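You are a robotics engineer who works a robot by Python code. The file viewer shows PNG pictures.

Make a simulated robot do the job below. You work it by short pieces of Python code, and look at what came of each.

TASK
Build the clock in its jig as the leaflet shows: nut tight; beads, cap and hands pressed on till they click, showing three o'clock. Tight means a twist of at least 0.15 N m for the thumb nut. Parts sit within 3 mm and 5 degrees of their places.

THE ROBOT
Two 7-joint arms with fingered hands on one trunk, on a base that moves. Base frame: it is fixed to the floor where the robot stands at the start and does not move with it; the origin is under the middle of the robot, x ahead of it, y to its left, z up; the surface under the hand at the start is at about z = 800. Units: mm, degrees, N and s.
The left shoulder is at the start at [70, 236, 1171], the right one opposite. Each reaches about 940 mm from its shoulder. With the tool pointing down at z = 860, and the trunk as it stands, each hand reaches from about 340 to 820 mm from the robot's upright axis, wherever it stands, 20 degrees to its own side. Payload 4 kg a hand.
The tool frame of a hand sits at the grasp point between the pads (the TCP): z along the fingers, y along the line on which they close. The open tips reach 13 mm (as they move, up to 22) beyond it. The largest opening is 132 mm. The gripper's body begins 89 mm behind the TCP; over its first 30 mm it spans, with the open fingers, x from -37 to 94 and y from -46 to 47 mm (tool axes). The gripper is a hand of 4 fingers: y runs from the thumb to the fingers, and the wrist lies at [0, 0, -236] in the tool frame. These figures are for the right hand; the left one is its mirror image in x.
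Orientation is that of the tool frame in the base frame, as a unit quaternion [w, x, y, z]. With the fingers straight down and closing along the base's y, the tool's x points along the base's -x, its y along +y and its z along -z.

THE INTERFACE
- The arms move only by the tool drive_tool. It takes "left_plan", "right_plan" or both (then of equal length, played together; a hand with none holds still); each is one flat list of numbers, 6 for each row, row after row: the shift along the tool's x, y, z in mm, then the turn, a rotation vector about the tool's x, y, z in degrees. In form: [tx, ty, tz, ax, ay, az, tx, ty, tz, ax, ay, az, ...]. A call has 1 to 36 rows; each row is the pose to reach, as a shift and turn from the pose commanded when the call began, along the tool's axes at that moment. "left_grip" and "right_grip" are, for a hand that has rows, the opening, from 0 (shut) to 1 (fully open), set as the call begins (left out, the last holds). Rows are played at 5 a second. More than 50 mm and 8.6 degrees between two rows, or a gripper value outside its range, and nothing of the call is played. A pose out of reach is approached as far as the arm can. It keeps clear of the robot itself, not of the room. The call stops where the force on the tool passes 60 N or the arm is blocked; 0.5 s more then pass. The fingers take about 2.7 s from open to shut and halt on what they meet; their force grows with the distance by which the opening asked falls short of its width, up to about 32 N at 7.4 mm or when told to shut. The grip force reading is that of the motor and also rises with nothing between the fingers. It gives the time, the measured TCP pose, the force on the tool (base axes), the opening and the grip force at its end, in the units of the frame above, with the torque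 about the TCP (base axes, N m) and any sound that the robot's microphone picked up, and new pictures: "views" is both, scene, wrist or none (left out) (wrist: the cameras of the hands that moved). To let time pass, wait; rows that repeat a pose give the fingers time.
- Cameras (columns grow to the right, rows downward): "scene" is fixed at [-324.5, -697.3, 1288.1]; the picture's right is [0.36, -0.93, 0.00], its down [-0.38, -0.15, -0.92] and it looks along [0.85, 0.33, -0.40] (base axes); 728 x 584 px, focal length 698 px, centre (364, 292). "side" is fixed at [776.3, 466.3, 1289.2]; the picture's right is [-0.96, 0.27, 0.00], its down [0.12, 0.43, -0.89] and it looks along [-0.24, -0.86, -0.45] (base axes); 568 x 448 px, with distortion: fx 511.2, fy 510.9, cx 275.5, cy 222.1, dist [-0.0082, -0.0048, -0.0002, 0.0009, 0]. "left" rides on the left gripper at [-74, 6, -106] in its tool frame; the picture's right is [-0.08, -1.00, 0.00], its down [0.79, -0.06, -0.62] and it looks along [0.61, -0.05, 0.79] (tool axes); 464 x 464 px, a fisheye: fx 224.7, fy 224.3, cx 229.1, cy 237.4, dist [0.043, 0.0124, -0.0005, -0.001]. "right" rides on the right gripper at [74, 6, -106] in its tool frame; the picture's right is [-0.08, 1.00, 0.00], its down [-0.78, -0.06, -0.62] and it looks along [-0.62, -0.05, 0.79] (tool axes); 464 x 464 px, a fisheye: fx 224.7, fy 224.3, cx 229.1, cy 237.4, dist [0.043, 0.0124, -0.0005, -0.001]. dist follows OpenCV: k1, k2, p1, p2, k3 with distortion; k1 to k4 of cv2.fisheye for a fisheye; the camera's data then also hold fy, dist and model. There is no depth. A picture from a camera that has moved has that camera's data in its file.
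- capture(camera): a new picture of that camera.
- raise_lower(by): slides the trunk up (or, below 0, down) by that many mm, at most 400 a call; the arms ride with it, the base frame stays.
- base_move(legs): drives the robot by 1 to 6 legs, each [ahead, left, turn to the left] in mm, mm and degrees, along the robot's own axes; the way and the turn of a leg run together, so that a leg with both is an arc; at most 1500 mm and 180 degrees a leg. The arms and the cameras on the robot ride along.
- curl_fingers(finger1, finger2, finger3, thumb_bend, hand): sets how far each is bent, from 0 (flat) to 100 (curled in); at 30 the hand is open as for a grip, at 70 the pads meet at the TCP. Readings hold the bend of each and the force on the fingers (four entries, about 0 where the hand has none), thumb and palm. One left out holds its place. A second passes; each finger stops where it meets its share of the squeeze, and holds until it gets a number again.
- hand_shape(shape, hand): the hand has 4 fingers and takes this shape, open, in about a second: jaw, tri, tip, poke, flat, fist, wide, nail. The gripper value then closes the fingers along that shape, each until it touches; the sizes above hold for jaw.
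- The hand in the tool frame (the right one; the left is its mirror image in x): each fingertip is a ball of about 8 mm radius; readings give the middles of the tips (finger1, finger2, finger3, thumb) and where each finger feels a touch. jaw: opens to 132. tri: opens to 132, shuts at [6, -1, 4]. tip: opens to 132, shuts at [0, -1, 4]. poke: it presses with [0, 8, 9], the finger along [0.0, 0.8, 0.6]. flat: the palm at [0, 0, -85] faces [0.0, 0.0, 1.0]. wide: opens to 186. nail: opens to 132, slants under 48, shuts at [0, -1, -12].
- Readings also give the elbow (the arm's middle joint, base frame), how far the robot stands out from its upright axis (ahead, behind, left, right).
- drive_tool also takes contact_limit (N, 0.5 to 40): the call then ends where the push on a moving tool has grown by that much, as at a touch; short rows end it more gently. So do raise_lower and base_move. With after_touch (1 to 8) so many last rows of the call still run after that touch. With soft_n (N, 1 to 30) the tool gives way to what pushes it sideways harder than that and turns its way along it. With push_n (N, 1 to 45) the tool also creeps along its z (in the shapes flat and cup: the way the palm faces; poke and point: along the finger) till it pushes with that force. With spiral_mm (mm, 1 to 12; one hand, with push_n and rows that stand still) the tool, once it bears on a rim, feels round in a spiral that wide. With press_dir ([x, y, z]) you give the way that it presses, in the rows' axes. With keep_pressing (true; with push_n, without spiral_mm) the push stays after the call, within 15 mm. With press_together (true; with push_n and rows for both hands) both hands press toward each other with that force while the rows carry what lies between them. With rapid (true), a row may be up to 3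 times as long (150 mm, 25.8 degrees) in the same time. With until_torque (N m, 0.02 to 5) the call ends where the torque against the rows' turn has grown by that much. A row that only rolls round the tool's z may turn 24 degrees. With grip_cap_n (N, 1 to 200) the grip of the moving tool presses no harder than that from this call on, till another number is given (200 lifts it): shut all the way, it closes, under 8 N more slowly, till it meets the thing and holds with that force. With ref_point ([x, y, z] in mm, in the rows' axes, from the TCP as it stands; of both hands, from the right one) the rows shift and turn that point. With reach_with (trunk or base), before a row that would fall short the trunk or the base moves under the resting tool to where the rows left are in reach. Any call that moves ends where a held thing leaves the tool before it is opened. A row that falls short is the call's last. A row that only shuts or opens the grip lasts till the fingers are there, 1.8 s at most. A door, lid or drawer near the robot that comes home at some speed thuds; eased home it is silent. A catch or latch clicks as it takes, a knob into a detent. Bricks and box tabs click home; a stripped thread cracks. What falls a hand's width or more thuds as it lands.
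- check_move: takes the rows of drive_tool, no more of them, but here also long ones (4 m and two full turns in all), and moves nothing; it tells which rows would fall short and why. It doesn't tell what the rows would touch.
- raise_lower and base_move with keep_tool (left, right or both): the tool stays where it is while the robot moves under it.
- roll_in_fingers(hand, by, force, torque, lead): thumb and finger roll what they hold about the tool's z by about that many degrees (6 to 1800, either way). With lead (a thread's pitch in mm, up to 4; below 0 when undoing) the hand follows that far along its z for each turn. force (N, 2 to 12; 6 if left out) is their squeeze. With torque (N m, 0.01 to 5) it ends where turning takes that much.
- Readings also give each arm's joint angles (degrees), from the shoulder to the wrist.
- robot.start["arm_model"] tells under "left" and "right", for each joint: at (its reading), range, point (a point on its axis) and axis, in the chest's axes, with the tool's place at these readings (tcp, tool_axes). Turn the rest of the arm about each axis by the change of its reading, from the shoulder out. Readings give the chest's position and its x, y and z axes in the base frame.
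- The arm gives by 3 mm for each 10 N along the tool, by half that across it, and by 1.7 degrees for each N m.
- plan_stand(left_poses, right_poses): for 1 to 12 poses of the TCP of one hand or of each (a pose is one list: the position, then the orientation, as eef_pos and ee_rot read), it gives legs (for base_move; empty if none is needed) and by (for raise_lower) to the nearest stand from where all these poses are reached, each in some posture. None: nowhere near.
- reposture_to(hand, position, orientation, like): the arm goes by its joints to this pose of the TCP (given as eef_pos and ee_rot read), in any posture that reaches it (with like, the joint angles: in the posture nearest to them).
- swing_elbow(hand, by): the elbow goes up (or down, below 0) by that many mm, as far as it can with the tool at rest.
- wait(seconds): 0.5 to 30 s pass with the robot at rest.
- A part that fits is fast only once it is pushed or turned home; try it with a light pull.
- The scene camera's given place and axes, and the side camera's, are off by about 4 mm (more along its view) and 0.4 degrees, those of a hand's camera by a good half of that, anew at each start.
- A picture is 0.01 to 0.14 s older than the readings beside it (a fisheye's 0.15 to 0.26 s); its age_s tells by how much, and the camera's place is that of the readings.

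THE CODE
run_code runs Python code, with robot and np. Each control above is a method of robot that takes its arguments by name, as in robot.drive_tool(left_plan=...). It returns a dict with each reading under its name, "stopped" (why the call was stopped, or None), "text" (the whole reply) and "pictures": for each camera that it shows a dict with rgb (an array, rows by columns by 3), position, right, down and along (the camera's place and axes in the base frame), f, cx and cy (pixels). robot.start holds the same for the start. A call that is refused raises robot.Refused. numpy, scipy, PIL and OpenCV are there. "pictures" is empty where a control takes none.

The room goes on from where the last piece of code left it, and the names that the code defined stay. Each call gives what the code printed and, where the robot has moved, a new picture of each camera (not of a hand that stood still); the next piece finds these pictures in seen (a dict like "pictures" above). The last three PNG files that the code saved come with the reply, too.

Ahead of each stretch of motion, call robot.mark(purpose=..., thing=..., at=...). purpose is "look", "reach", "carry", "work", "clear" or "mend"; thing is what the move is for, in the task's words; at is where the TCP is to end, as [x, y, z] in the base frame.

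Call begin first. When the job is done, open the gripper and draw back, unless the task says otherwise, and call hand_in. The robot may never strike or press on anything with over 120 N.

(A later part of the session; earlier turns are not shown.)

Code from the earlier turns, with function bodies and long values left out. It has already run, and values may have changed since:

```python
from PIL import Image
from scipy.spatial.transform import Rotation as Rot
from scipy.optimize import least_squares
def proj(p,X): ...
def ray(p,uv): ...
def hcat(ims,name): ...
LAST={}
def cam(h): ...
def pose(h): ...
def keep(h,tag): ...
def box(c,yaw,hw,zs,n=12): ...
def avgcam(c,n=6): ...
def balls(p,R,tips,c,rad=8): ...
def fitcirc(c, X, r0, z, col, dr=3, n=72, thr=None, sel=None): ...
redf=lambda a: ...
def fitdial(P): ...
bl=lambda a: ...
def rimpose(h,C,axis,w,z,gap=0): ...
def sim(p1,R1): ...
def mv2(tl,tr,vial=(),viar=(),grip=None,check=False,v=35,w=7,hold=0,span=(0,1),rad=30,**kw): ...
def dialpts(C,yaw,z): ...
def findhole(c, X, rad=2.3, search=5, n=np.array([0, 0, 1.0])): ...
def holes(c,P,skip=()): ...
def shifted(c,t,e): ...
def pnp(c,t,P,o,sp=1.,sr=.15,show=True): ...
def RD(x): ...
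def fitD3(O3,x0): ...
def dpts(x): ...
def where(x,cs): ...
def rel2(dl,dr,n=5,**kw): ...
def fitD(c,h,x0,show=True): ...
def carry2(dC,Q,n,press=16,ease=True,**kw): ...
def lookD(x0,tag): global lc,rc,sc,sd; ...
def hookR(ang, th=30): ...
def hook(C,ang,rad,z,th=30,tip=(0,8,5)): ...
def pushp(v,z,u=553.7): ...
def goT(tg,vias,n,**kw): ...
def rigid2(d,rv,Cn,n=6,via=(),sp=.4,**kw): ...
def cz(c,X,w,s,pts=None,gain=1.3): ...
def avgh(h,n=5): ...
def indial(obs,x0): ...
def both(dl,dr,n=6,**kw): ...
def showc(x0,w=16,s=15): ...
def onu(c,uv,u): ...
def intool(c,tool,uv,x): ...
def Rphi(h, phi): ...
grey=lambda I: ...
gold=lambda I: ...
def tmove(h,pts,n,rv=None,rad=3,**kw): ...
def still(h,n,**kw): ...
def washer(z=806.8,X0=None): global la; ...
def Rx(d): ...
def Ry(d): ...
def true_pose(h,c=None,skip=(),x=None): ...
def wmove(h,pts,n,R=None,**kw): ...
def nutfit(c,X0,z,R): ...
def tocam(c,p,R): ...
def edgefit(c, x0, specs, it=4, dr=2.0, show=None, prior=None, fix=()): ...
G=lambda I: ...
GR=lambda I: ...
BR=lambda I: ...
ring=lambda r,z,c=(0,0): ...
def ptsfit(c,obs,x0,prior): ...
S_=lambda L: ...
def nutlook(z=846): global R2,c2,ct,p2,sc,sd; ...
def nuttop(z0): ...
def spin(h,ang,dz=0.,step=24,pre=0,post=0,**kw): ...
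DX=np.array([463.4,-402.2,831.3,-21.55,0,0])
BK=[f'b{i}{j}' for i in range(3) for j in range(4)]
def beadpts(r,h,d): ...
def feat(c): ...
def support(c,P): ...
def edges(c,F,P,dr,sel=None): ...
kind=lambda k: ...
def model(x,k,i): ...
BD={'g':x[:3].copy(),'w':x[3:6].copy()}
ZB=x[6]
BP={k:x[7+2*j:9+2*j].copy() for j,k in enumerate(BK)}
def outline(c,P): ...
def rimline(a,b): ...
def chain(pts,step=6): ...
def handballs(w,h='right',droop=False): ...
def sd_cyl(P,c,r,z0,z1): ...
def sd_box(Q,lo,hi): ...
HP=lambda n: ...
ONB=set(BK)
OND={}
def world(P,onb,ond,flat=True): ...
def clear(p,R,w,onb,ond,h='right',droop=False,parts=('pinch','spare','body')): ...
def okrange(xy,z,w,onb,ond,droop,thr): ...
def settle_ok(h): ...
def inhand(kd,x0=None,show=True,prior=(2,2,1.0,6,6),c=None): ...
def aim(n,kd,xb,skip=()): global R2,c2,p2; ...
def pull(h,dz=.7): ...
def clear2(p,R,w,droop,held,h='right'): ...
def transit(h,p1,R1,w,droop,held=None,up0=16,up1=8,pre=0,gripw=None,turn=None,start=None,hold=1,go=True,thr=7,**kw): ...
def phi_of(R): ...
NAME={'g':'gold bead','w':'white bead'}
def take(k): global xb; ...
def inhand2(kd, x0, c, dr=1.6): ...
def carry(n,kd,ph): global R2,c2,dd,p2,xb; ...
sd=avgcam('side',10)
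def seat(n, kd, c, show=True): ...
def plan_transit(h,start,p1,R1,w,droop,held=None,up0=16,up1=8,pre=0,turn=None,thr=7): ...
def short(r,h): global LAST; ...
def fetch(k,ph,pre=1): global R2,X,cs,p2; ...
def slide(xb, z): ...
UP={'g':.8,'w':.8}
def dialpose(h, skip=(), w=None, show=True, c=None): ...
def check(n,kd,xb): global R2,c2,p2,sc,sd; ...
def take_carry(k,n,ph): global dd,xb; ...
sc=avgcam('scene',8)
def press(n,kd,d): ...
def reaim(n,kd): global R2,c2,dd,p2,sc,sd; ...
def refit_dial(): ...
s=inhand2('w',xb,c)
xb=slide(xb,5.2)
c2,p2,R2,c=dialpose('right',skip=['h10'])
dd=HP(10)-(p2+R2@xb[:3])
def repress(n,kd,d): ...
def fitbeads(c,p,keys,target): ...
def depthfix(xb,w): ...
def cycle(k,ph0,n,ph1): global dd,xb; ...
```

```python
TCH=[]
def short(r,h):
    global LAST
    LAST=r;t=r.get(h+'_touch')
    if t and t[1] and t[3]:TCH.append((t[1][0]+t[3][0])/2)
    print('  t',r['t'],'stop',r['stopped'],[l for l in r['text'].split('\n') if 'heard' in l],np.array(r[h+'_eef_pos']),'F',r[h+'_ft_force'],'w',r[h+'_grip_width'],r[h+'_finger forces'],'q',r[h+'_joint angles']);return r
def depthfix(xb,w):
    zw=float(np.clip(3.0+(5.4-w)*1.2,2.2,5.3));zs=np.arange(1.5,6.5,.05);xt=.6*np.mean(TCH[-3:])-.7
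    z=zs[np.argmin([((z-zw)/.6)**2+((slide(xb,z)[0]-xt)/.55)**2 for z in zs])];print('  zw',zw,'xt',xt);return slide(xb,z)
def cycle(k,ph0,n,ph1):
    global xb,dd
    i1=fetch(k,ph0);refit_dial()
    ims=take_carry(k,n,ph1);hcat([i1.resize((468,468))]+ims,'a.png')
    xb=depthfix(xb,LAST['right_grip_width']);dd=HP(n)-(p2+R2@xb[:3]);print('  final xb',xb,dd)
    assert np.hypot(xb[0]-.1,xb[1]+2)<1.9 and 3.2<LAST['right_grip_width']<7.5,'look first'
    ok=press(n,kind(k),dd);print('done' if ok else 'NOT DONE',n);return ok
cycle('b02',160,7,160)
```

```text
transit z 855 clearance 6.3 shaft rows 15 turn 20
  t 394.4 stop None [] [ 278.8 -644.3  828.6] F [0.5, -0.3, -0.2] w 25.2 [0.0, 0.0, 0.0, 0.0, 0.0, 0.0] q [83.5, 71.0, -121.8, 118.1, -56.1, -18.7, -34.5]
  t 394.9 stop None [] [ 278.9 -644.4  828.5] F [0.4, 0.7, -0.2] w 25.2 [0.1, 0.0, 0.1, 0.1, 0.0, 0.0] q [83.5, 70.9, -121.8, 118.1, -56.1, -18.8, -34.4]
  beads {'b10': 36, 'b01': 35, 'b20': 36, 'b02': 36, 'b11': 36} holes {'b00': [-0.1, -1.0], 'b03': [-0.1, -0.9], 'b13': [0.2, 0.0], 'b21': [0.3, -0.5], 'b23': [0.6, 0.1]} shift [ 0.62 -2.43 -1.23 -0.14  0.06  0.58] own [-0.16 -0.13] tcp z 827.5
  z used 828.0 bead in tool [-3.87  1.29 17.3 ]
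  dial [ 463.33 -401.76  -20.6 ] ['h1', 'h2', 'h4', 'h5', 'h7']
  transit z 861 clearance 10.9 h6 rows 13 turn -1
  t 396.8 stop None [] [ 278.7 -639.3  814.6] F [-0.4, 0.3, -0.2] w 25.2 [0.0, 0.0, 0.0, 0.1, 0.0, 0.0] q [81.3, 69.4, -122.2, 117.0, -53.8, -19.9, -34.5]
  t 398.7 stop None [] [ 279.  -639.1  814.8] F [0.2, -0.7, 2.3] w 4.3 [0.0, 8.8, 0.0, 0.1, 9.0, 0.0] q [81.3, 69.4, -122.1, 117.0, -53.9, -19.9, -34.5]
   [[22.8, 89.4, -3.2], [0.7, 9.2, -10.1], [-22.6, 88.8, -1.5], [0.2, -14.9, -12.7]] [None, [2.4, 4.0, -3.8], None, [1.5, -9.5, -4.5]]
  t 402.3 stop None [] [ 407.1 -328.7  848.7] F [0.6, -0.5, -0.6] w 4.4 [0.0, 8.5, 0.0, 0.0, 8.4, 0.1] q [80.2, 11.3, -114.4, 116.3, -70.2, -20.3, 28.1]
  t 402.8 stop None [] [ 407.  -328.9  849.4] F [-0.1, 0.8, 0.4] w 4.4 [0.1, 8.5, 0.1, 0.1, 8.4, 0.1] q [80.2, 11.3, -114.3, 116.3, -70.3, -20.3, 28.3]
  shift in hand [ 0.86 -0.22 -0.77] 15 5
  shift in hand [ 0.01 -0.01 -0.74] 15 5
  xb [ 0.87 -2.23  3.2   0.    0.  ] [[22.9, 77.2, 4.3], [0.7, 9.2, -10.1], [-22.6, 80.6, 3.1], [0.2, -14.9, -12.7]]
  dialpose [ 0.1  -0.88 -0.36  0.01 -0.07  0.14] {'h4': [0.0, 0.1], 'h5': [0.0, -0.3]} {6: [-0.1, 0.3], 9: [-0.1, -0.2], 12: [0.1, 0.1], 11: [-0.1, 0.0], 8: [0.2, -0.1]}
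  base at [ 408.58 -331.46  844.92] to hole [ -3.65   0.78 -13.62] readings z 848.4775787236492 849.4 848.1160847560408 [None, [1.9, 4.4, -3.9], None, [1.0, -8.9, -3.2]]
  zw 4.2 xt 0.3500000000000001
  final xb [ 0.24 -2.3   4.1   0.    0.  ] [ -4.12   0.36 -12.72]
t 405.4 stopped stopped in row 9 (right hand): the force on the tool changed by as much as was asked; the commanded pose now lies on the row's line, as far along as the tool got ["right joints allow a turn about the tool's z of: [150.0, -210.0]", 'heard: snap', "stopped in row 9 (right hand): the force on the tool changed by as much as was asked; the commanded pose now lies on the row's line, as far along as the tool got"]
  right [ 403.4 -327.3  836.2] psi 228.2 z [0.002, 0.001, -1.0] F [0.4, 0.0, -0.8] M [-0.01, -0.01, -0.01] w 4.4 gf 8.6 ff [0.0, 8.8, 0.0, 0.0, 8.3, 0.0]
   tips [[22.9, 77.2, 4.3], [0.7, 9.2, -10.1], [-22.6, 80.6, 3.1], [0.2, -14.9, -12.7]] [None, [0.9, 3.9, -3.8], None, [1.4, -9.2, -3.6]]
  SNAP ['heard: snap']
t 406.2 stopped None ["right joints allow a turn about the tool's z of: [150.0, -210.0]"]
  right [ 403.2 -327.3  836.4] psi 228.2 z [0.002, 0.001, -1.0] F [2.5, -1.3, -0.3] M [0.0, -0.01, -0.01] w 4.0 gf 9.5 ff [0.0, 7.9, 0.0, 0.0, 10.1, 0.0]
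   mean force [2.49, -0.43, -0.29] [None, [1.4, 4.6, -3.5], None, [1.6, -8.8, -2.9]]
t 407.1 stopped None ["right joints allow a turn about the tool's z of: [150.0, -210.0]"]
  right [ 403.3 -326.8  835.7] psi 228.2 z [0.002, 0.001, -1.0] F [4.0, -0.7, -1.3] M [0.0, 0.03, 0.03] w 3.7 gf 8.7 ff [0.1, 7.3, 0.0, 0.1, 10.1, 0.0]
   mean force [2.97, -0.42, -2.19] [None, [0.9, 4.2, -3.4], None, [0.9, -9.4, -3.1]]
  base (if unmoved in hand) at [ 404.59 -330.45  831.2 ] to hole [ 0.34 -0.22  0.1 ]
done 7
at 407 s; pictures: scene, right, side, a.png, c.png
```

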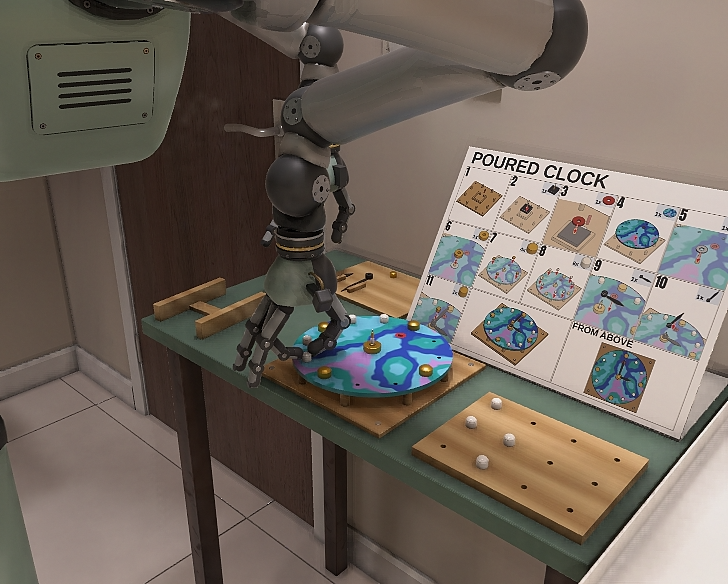

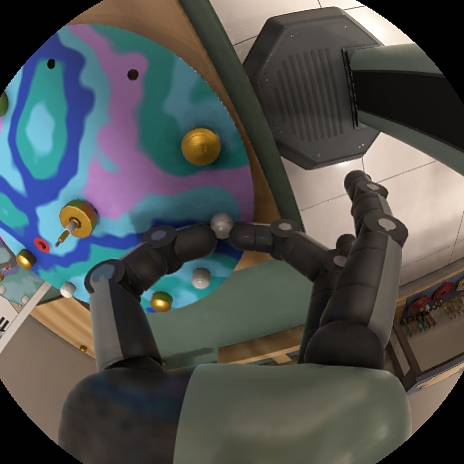

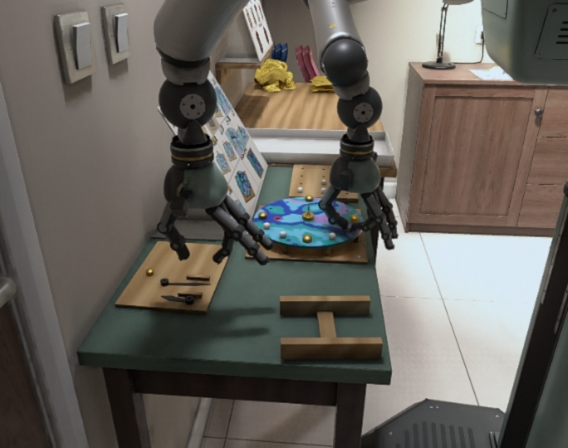

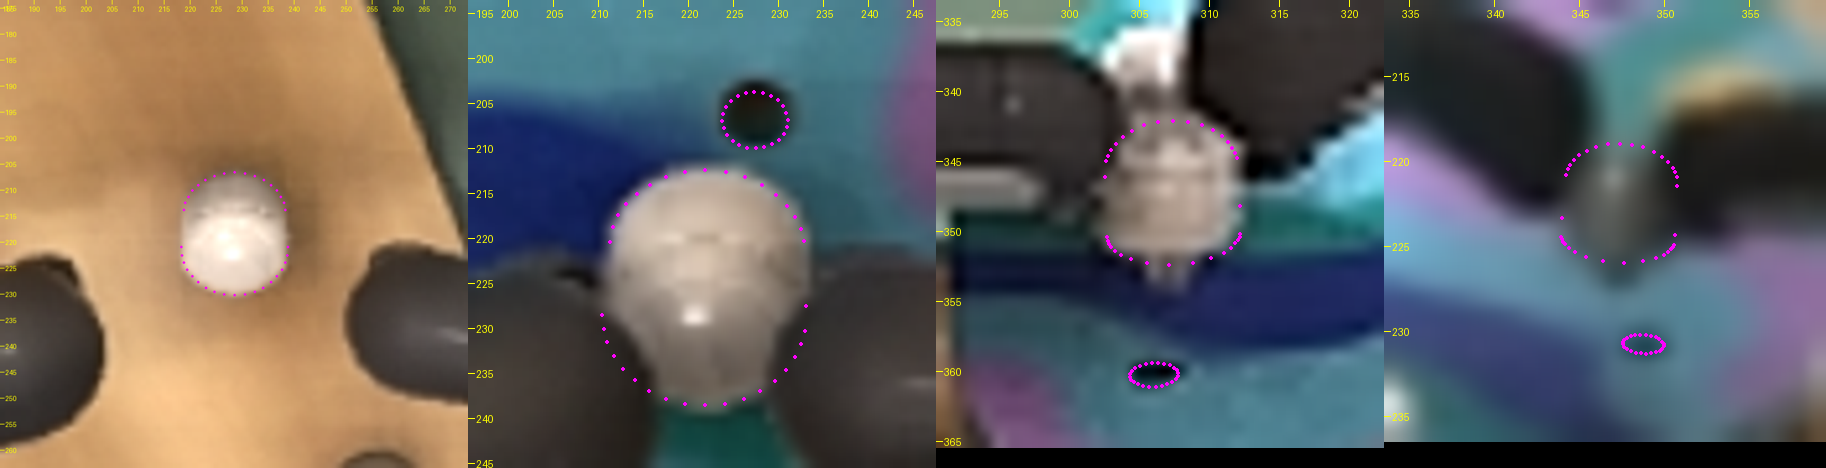

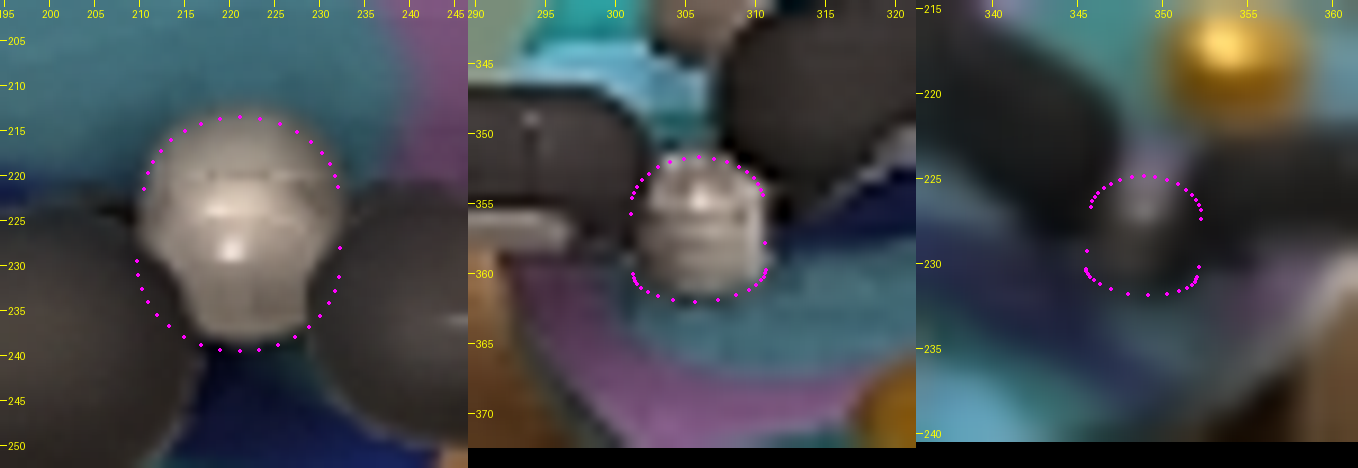

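```python
cycle('b01',204,5,206)
```

```text
transit z 856 clearance 16.3 h6 rows 12 turn 45
  t 412.0 stop None [] [ 299.3 -595.8  829.4] F [-0.3, -1.0, 0.3] w 25.5 [0.0, 0.1, 0.0, 0.1, 0.0, 0.0] q [84.0, 63.1, -123.3, 121.9, -57.1, -21.9, -66.9]
  t 412.5 stop None [] [ 299.4 -595.8  829.4] F [-0.1, -0.4, -0.5] w 25.5 [0.0, 0.1, 0.0, 0.0, 0.0, 0.0] q [84.0, 63.1, -123.3, 121.9, -57.1, -21.9, -66.9]
  beads {'b10': 0, 'b01': 36, 'b20': 36, 'b11': 36} holes {'b00': [0.1, -0.5], 'b02': [-0.0, -0.7], 'b03': [0.1, 0.1], 'b12': [0.2, -0.3], 'b21': [0.5, -0.2], 'b22': [0.3, 0.3]} shift [ 1.78 -1.06 -0.34 -0.02  0.02  0.51] own [-0.03 -0.  ] tcp z 829.2
  z used 829.3 bead in tool [-3.53  0.54 18.61]
  transit z 861 clearance 20.5 dial rows 9 turn 2
  t 413.8 stop None [] [ 295.7 -589.5  814.5] F [0.1, 0.1, -0.4] w 25.5 [0.0, 0.0, 0.0, 0.0, 0.1, 0.0] q [81.5, 62.0, -123.7, 120.6, -54.7, -23.4, -67.7]
  t 415.7 stop None [] [ 295.7 -589.4  814.7] F [0.1, 1.0, 1.9] w 5.6 [0.0, 7.8, 0.0, 0.0, 7.4, 0.0] q [81.5, 62.0, -123.7, 120.6, -54.8, -23.4, -67.7]
   [[23.2, 91.2, -3.1], [-0.1, 9.9, -10.4], [-23.2, 90.9, -3.2], [-0.1, -14.7, -12.0]] [None, [1.4, 3.9, -4.2], None, [2.4, -8.9, -4.1]]
  t 418.1 stop None [] [ 368.9 -413.1  849.9] F [0.1, 0.2, -0.1] w 4.5 [0.0, 7.6, 0.0, 0.0, 7.5, 0.0] q [79.8, 28.8, -114.8, 124.3, -69.7, -24.0, -28.3]
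  t 418.6 stop None [] [ 369.6 -413.9  850.4] F [0.2, 0.0, 0.9] w 4.5 [0.1, 7.5, 0.0, 0.0, 7.6, 0.0] q [79.8, 28.7, -114.8, 124.2, -69.8, -23.9, -28.7]
  shift in hand [ 1.42  0.13 -0.46] 15 5
  shift in hand [ 0.11  0.07 -0.61] 15 4
  xb [ 1.53 -1.8   3.2   0.    0.  ] [[22.8, 80.6, 3.0], [0.5, 9.3, -9.9], [-22.5, 81.4, 3.2], [-0.1, -14.7, -12.0]]
  dialpose [ 0.13 -0.98 -0.19 -0.2   0.05  0.11] {'h2': [0.2, 0.1], 'h4': [0.3, -0.1]} {3: [-0.2, -0.1], 6: [0.1, -0.1], 11: [-0.2, -0.0], 10: [0.1, 0.2], 8: [0.2, -0.0], 7: [-0.5, 0.3]}
  base at [ 373.15 -414.88  846.12] to hole [ -0.58  -1.91 -14.82] readings z 849.5171215540689 850.4 849.3229081439141 [None, [2.7, 4.0, -3.5], None, [2.6, -8.6, -3.8]]
  zw 4.08 xt 0.7000000000000002
  final xb [ 0.83 -1.87  4.2   0.    0.  ] [ -0.6   -2.61 -13.82]
t 420.5 stopped stopped in row 7 (right hand): the force on the tool changed by as much as was asked; the commanded pose now lies on the row's line, as far along as the tool got ["right joints allow a turn about the tool's z of: [200.0, -150.0]", "stopped in row 7 (right hand): the force on the tool changed by as much as was asked; the commanded pose now lies on the row's line, as far along as the tool got"]
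  right [ 371.2 -416.7  839.5] psi 274.6 z [-0.003, -0.0, -1.0] F [0.0, 0.3, 1.3] M [0.0, 0.01, 0.02] w 4.6 gf 8.9 ff [0.0, 7.9, 0.1, 0.1, 7.6, 0.0]
   tips [[22.8, 80.6, 3.0], [0.5, 9.3, -9.9], [-22.5, 81.4, 3.2], [-0.1, -14.7, -12.0]] [None, [2.7, 4.5, -3.6], None, [2.7, -9.4, -3.4]]
  no snap []
  base (if unmoved in hand) at [ 372.59 -418.33  835.32] to hole [-0.02  1.54 -4.02]
NOT DONE 5
at 420 s; pictures: scene, right, side, a.png, c.png
```

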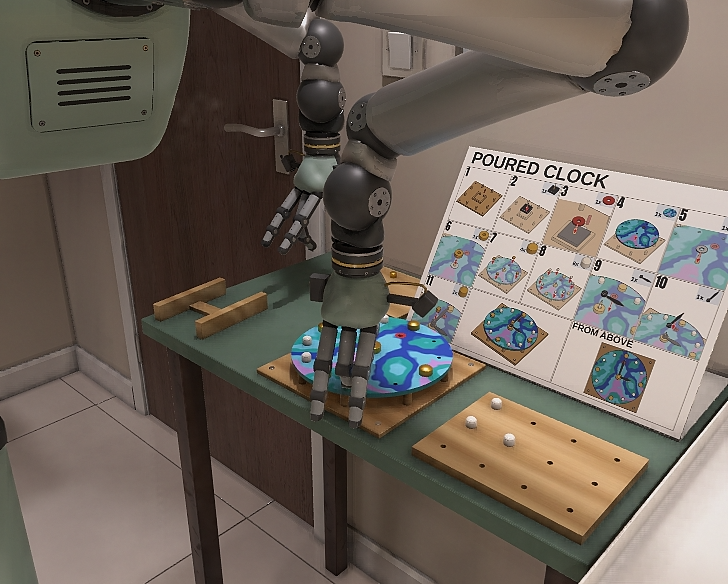

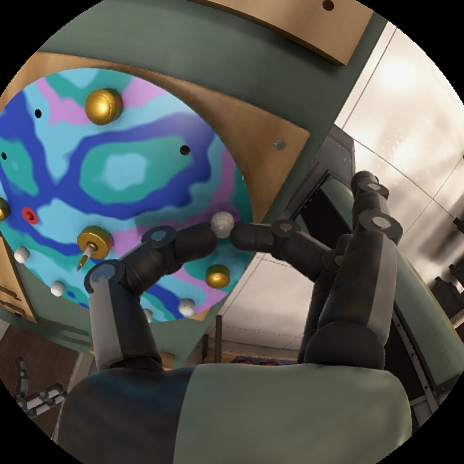

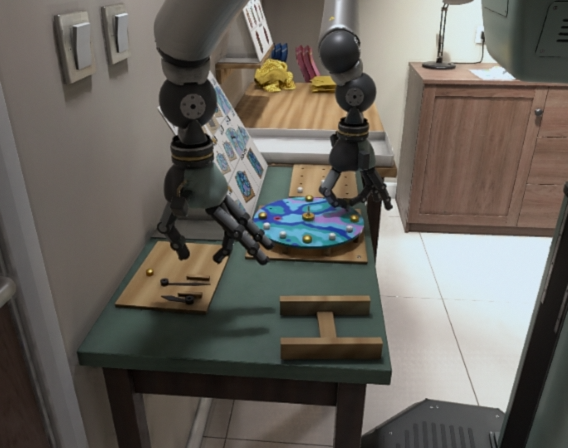

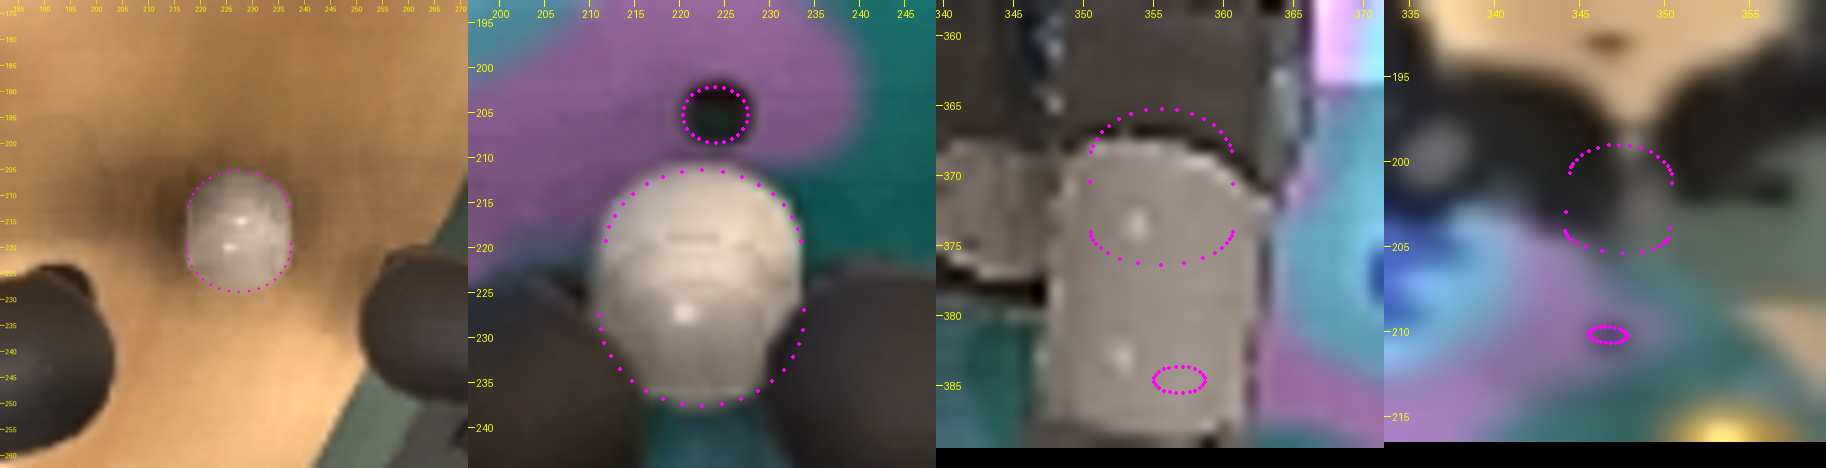

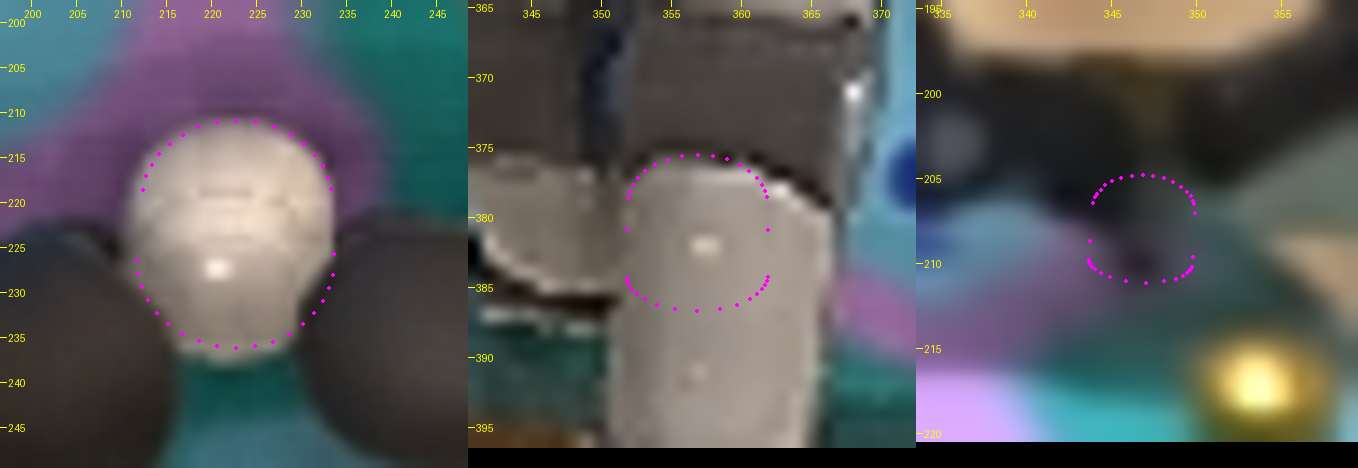

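```python
dd=HP(5)-(p2+R2@xb[:3]);print(dd)
print(repress(5,'w',dd*[1,.9,1]))
```

```text
[-0.02  1.54 -4.02]
t 421.9 stopped stopped in row 5 (right hand): the force on the tool changed by as much as was asked; the commanded pose now lies on the row's line, as far along as the tool got ["right joints allow a turn about the tool's z of: [200.0, -150.0]", "stopped in row 5 (right hand): the force on the tool changed by as much as was asked; the commanded pose now lies on the row's line, as far along as the tool got"]
  right [ 370.9 -415.9  839.8] psi 274.6 z [-0.003, -0.0, -1.0] F [0.1, -0.4, -0.2] M [-0.01, 0.01, 0.01] w 4.6 gf 8.2 ff [0.0, 7.7, 0.0, 0.0, 7.7, 0.0]
   tips [[22.8, 80.6, 3.0], [0.5, 9.3, -9.9], [-22.5, 81.4, 3.2], [-0.1, -14.7, -12.0]] [None, [2.1, 3.0, -4.1], None, [2.7, -9.0, -4.5]]
  no snap
  base (if unmoved in hand) at [ 372.72 -417.35  835.6 ] to hole [-0.16  0.56 -4.3 ]
False
at 422 s; pictures: scene, side, c.png
```

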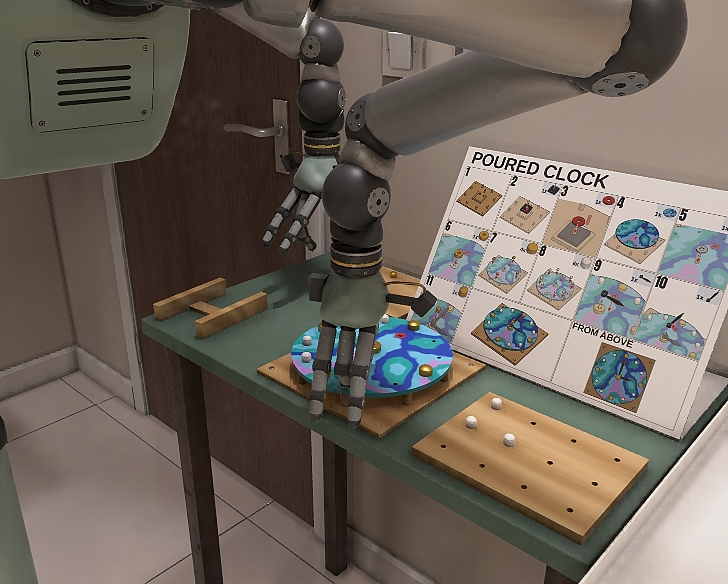

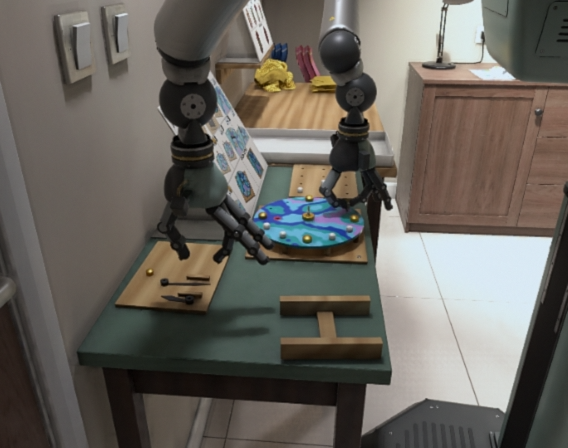

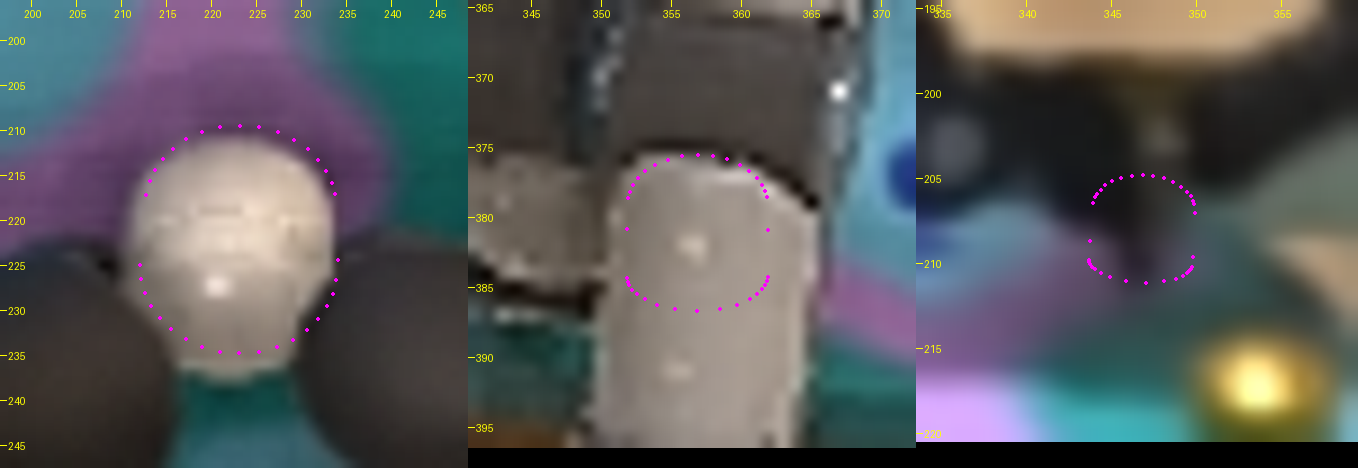

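```python
import inspect
print(BD,UP,xb,OND,ONB,BP)
ims=reaim(5,'w');hcat(ims,'a.png')
Image.fromarray(np.clip(c2['rgb']*1.3,0,255).astype(np.uint8)).resize((928,928),Image.BICUBIC).save('b.png')
print(R2)
```

```text
{'g': array([9. , 6. , 4.6]), 'w': array([6.45, 7.1 , 3.9 ])} {'g': 0.8, 'w': 0.8} [ 0.83 -1.87  4.2   0.    0.  ] {3: 'g', 6: 'g', 9: 'g', 12: 'g', 11: 'w', 10: 'w', 8: 'w', 7: 'w'} {'b10', 'b20', 'b11'} {'b00': array([ 317.87, -544.04]), 'b01': array([ 299.44, -592.92]), 'b02': array([ 281.13, -641.73]), 'b03': array([ 262.87, -690.38]), 'b10': array([ 369.25, -563.19]), 'b11': array([ 350.89, -612.22]), 'b12': array([ 332.6 , -660.94]), 'b13': array([ 314.03, -709.88]), 'b20': array([ 421.24, -582.46]), 'b21': array([ 402.6 , -631.71]), 'b22': array([ 384.02, -680.51]), 'b23': array([ 365.59, -729.28])}
  dialpose [-0.17 -1.5  -0.4  -0.18  0.01  0.04] {'h2': [0.2, 0.2], 'h4': [0.2, -0.2]} {3: [-0.2, -0.0], 6: [0.1, -0.1], 11: [-0.2, -0.1], 10: [0.3, 0.1], 8: [-0.9, 0.4], 7: [-0.3, 0.4]}
  base at [ 372.83 -417.45  835.51] to hole [-0.27  0.65 -4.21] readings z 840.1142125289042 839.8 839.7094102570146 [None, [2.1, 3.0, -4.1], None, [2.7, -9.0, -4.5]]
[[ 0.08 -1.   -0.  ]
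 [-1.   -0.08 -0.  ]
 [ 0.    0.   -1.  ]]
at 422 s; pictures: a.png, b.png
```

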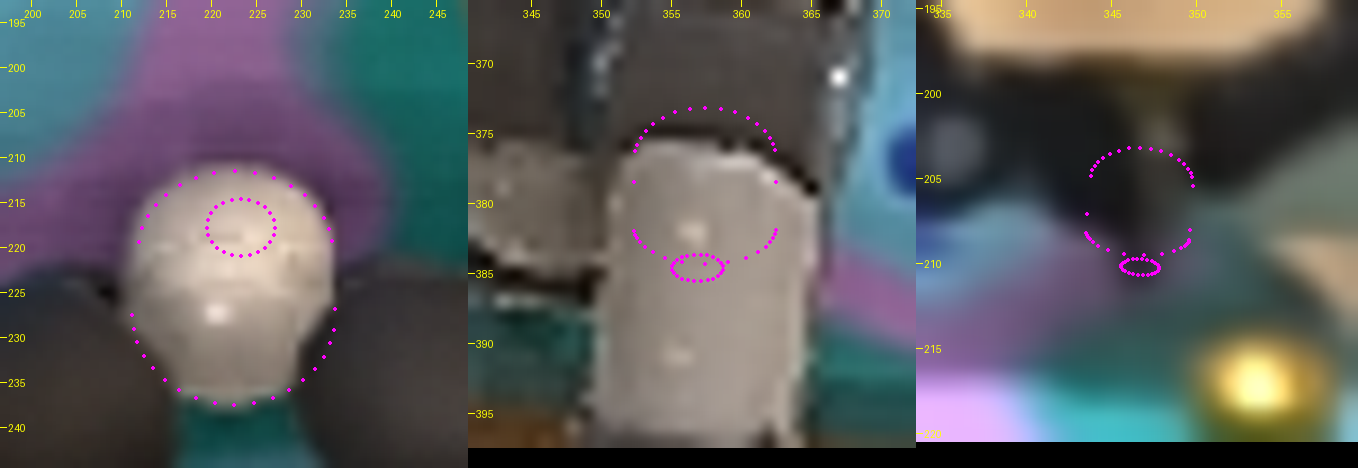

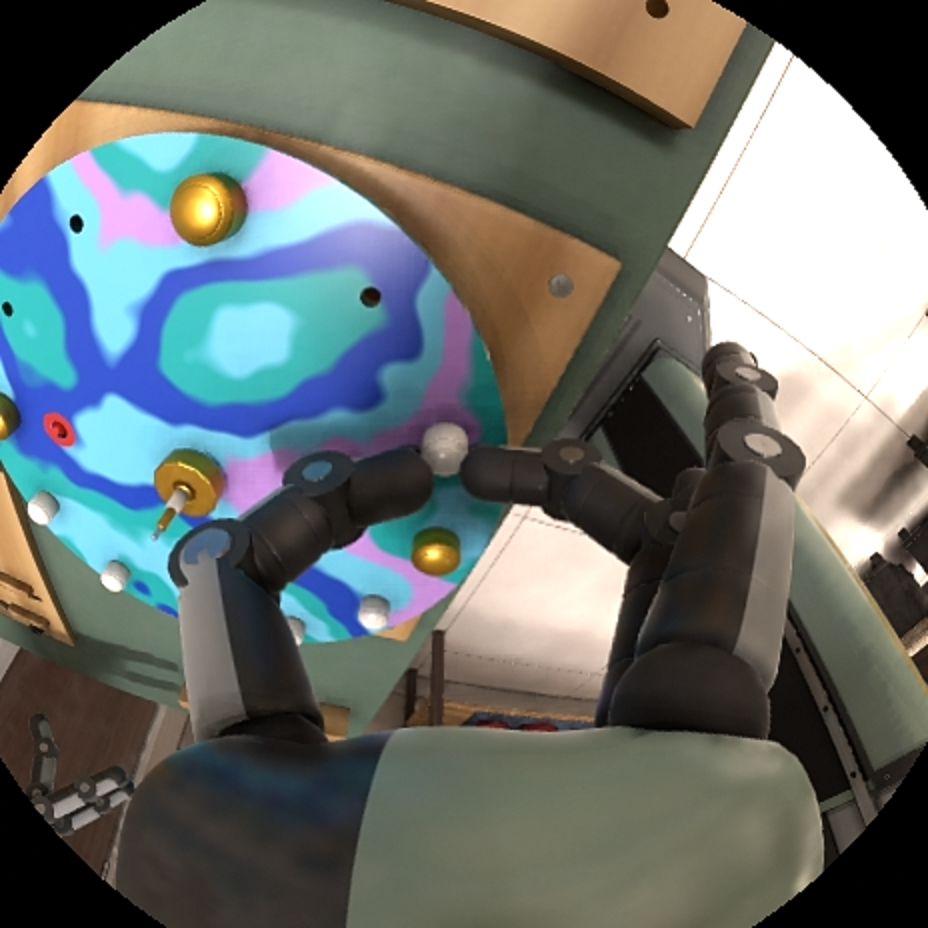

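```python
ok=repress(5,'w',np.array([-.55,1.15,-4.3]));print(ok)
```

```text
t 424.2 stopped stopped in row 8 (right hand): the force on the tool changed by as much as was asked; the commanded pose now lies on the row's line, as far along as the tool got ["right joints allow a turn about the tool's z of: [200.0, -150.0]", 'heard: snap', "stopped in row 8 (right hand): the force on the tool changed by as much as was asked; the commanded pose now lies on the row's line, as far along as the tool got"]
  right [ 370.2 -412.9  834.8] psi 274.6 z [-0.001, 0.001, -1.0] F [1.3, -0.1, 0.1] M [-0.02, -0.02, 0.02] w 5.4 gf 9.1 ff [0.0, 7.9, 0.0, 0.0, 9.2, 0.0]
   tips [[22.8, 80.6, 3.0], [-0.2, 9.6, -10.4], [-22.5, 81.4, 3.2], [-0.1, -14.7, -12.0]] [None, [2.2, 4.0, -5.2], None, [2.8, -9.1, -4.3]]
  SNAP
t 425.6 stopped None ["right joints allow a turn about the tool's z of: [200.0, -150.0]"]
  right [ 370.1 -413.4  835. ] psi 274.6 z [-0.001, 0.001, -1.0] F [2.5, 2.9, -1.5] M [0.0, -0.05, 0.03] w 5.3 gf 9.0 ff [0.0, 7.0, 0.1, 0.0, 9.5, 0.0]
   mean force [0.8, 1.37, -0.82] [None, [2.5, 3.5, -3.9], None, [2.5, -9.2, -3.5]]
  base (if unmoved in hand) at [ 372.17 -415.73  829.95] to hole [ 0.4  -1.06  1.35]
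True
at 426 s; pictures: scene, right, side, c.png
```

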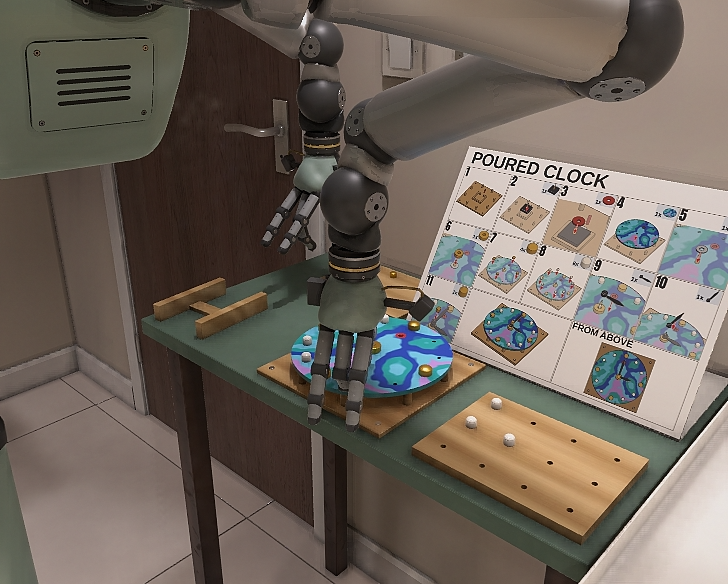

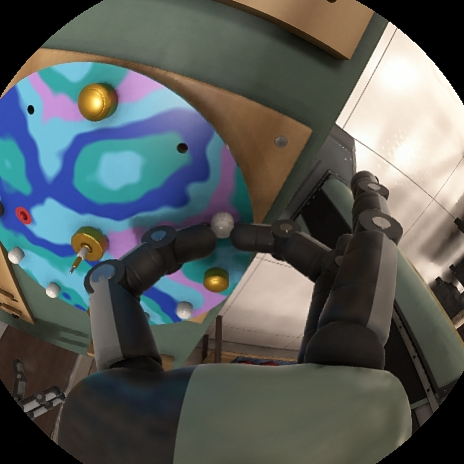

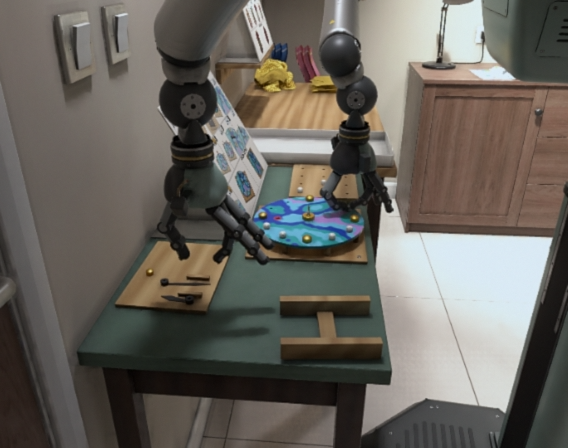

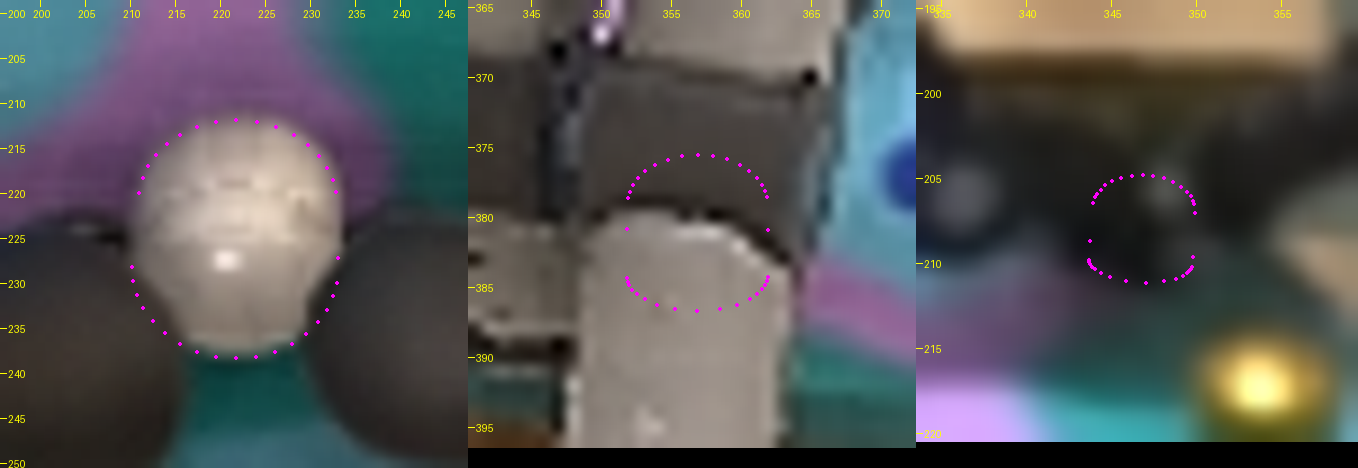

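```python
def half(k,ph0,n,ph1):
    global xb,dd,xb_raw
    i1=fetch(k,ph0);refit_dial()
    ims=take_carry(k,n,ph1);hcat([i1.resize((468,468))]+ims,'a.png');xb_raw=xb.copy()
    xb=depthfix(xb,LAST['right_grip_width']);dd=HP(n)-(p2+R2@xb[:3]);print('  raw',xb_raw,'final xb',xb,dd,'w',LAST['right_grip_width'],TCH[-3:])
half('b11',230,4,235)
```

```text
transit z 854 clearance 17.1 h5 rows 10 turn 24
  t 429.7 stop None [] [ 347.8 -615.3  829. ] F [0.3, -0.7, 0.3] w 24.8 [0.0, 0.0, 0.0, 0.1, 0.0, 0.0] q [84.5, 57.1, -121.7, 112.9, -56.9, -16.4, -93.9]
  t 430.2 stop None [] [ 347.7 -615.2  829. ] F [-0.5, 0.3, -0.3] w 24.8 [0.1, 0.0, 0.0, 0.1, 0.0, 0.0] q [84.5, 57.1, -121.7, 112.9, -56.9, -16.4, -93.9]
  beads {'b10': 10, 'b20': 36, 'b11': 36} holes {'b00': [-0.2, -0.2], 'b02': [0.1, -0.3], 'b03': [0.1, 0.1], 'b12': [0.2, -0.4], 'b13': [-0.4, 0.1], 'b21': [0.5, -0.4], 'b22': [-0.0, 0.2]} shift [ 3.11 -0.64  0.62 -0.02  0.    0.27] own [-0.17  0.14] tcp z 826.9
  z used 827.2 bead in tool [-3.12 -2.54 16.51]
  transit z 861 clearance 20.4 dial rows 8 turn 5
  t 431.4 stop None [] [ 347.7 -610.5  814.9] F [0.0, -0.2, -0.1] w 24.8 [0.0, 0.0, 0.0, 0.0, 0.0, 0.0] q [82.6, 55.9, -121.9, 111.5, -55.3, -17.2, -94.2]
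  t 433.3 stop None [] [ 347.3 -612.3  815.1] F [-1.6, 0.0, 2.6] w 4.5 [1.0, 7.6, 1.4, 0.0, 7.7, 0.0] q [82.7, 55.9, -121.9, 111.6, -55.4, -17.2, -94.1]
   [[22.9, 92.7, -4.3], [0.4, 10.0, -10.6], [-22.6, 92.0, -3.7], [0.2, -14.6, -11.4]] [[23.2, 92.2, 2.6], [2.3, 3.5, -3.7], [-22.7, 91.6, 3.4], [0.7, -9.1, -2.8]]
  t 435.3 stop None [] [ 389.4 -459.9  852.3] F [-0.6, 0.6, -0.3] w 3.9 [0.0, 8.7, 0.0, 0.0, 8.7, 0.0] q [83.0, 34.5, -116.7, 120.5, -65.6, -20.4, -67.8]
  t 435.9 stop None [] [ 389.3 -459.7  852.3] F [0.3, -0.7, 0.3] w 3.9 [0.0, 8.7, 0.1, 0.0, 8.6, 0.1] q [83.0, 34.6, -116.7, 120.5, -65.5, -20.4, -67.9]
  shift in hand [ 1.05  0.19 -0.68] 15 3
  shift in hand [ 0.04  0.02 -0.67] 15 4
  xb [ 1.1  -1.79  3.2   0.    0.  ] [[22.8, 77.6, 2.7], [0.3, 8.8, -10.0], [-23.0, 84.4, 1.1], [0.2, -14.6, -11.4]]
  dialpose [ 1.07 -1.85 -0.14 -0.1  -0.03  0.27] {'h1': [0.1, -0.1], 'h2': [0.1, -0.2]} {3: [-0.2, 0.2], 6: [0.0, 0.0], 9: [-0.0, 0.1], 10: [0.1, 0.2], 7: [-0.3, 0.1], 5: [-0.0, -0.1]}
  dialpose [ 1.08 -1.78 -0.14 -0.11 -0.02  0.25] {'h1': [0.1, -0.1], 'h2': [0.0, -0.1], 'h4': [0.2, -0.1]} {3: [-0.2, 0.2], 6: [-0.0, 0.0], 9: [-0.1, 0.1], 10: [0.1, 0.1], 7: [-0.4, 0.1], 5: [-0.1, -0.0]}
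  base at [ 393.17 -460.67  848.2 ] to hole [ -0.93   0.51 -16.9 ] readings z 851.5341300388778 852.3 851.3920513799675 [None, [2.0, 3.9, -3.5], None, [1.3, -8.7, -2.3]]
  zw 4.800000000000001 xt 0.17000000000000004
  raw [ 1.1  -1.79  3.2   0.    0.  ] final xb [ 0.05 -1.9   4.7   0.    0.  ] [ -0.44  -0.42 -15.4 ] w 3.9 [1.5, 1.2, 1.65]
at 436 s; pictures: scene, right, side, a.png
```

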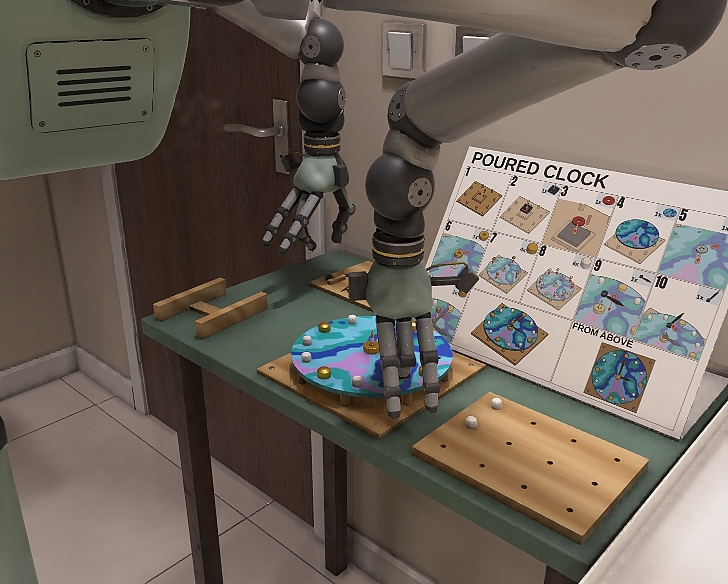

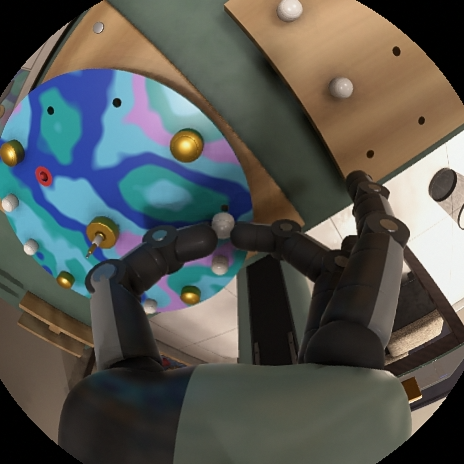

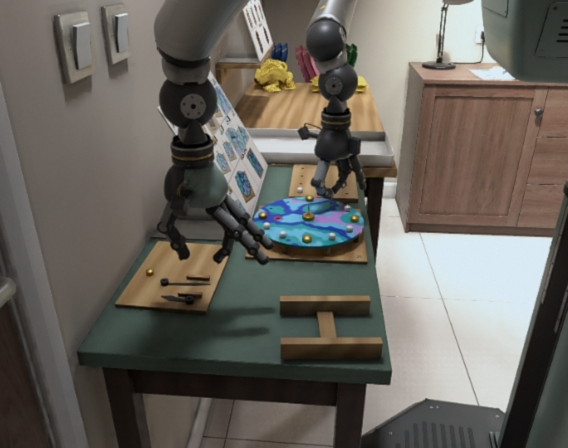

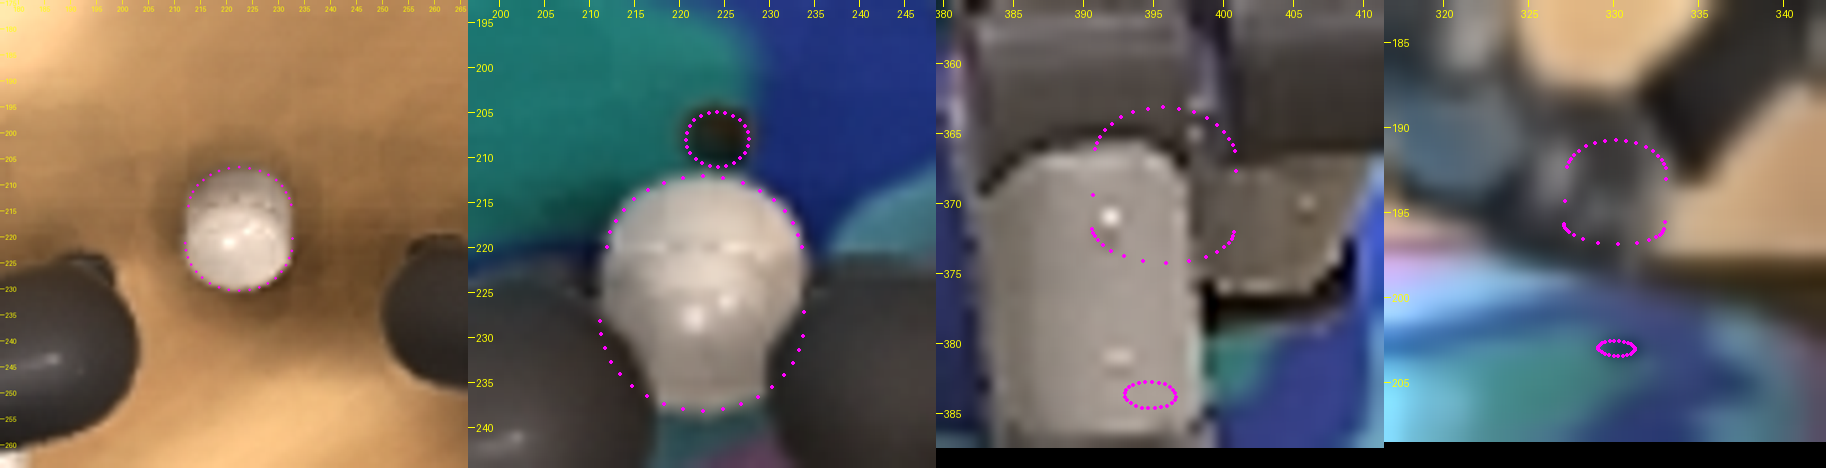

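```python
xb=slide(xb_raw,4.15);dd=HP(4)-(p2+R2@xb[:3]);print(xb,dd)
ok=press(4,'w',dd);print(ok)
```

```text
[ 0.43 -1.86  4.15  0.    0.  ] [ -0.62  -0.08 -15.95]
t 438.1 stopped stopped in row 9 (right hand): the force on the tool changed by as much as was asked; the commanded pose now lies on the row's line, as far along as the tool got ["right joints allow a turn about the tool's z of: [240.0, -110.0]", 'heard: snap', "stopped in row 9 (right hand): the force on the tool changed by as much as was asked; the commanded pose now lies on the row's line, as far along as the tool got"]
  right [ 390.1 -460.5  834.7] psi 303.7 z [-0.001, 0.003, -1.0] F [-0.6, -1.0, 0.5] M [0.03, 0.01, 0.01] w 3.8 gf 9.2 ff [0.0, 9.2, 0.1, 0.0, 7.9, 0.1]
   tips [[22.8, 77.6, 2.7], [-0.6, 9.6, -9.6], [-23.0, 84.4, 1.1], [0.8, -14.3, -11.3]] [None, [2.5, 3.6, -3.6], None, [0.8, -8.1, -3.0]]
  SNAP ['heard: snap']
t 439.4 stopped None ["right joints allow a turn about the tool's z of: [240.0, -110.0]"]
  right [ 390.2 -459.9  836.7] psi 303.7 z [0.001, 0.002, -1.0] F [0.6, 0.1, -2.5] M [0.02, -0.03, 0.02] w 3.8 gf 8.6 ff [0.0, 8.4, 0.1, 0.0, 8.6, 0.0]
   mean force [-0.19, -0.28, -1.26] [None, [1.9, 3.1, -4.2], None, [1.2, -8.9, -2.8]]
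  base (if unmoved in hand) at [ 392.05 -459.94  831.17] to hole [ 0.19 -0.22  0.13]
True
at 439 s; pictures: scene, right, side, c.png
```

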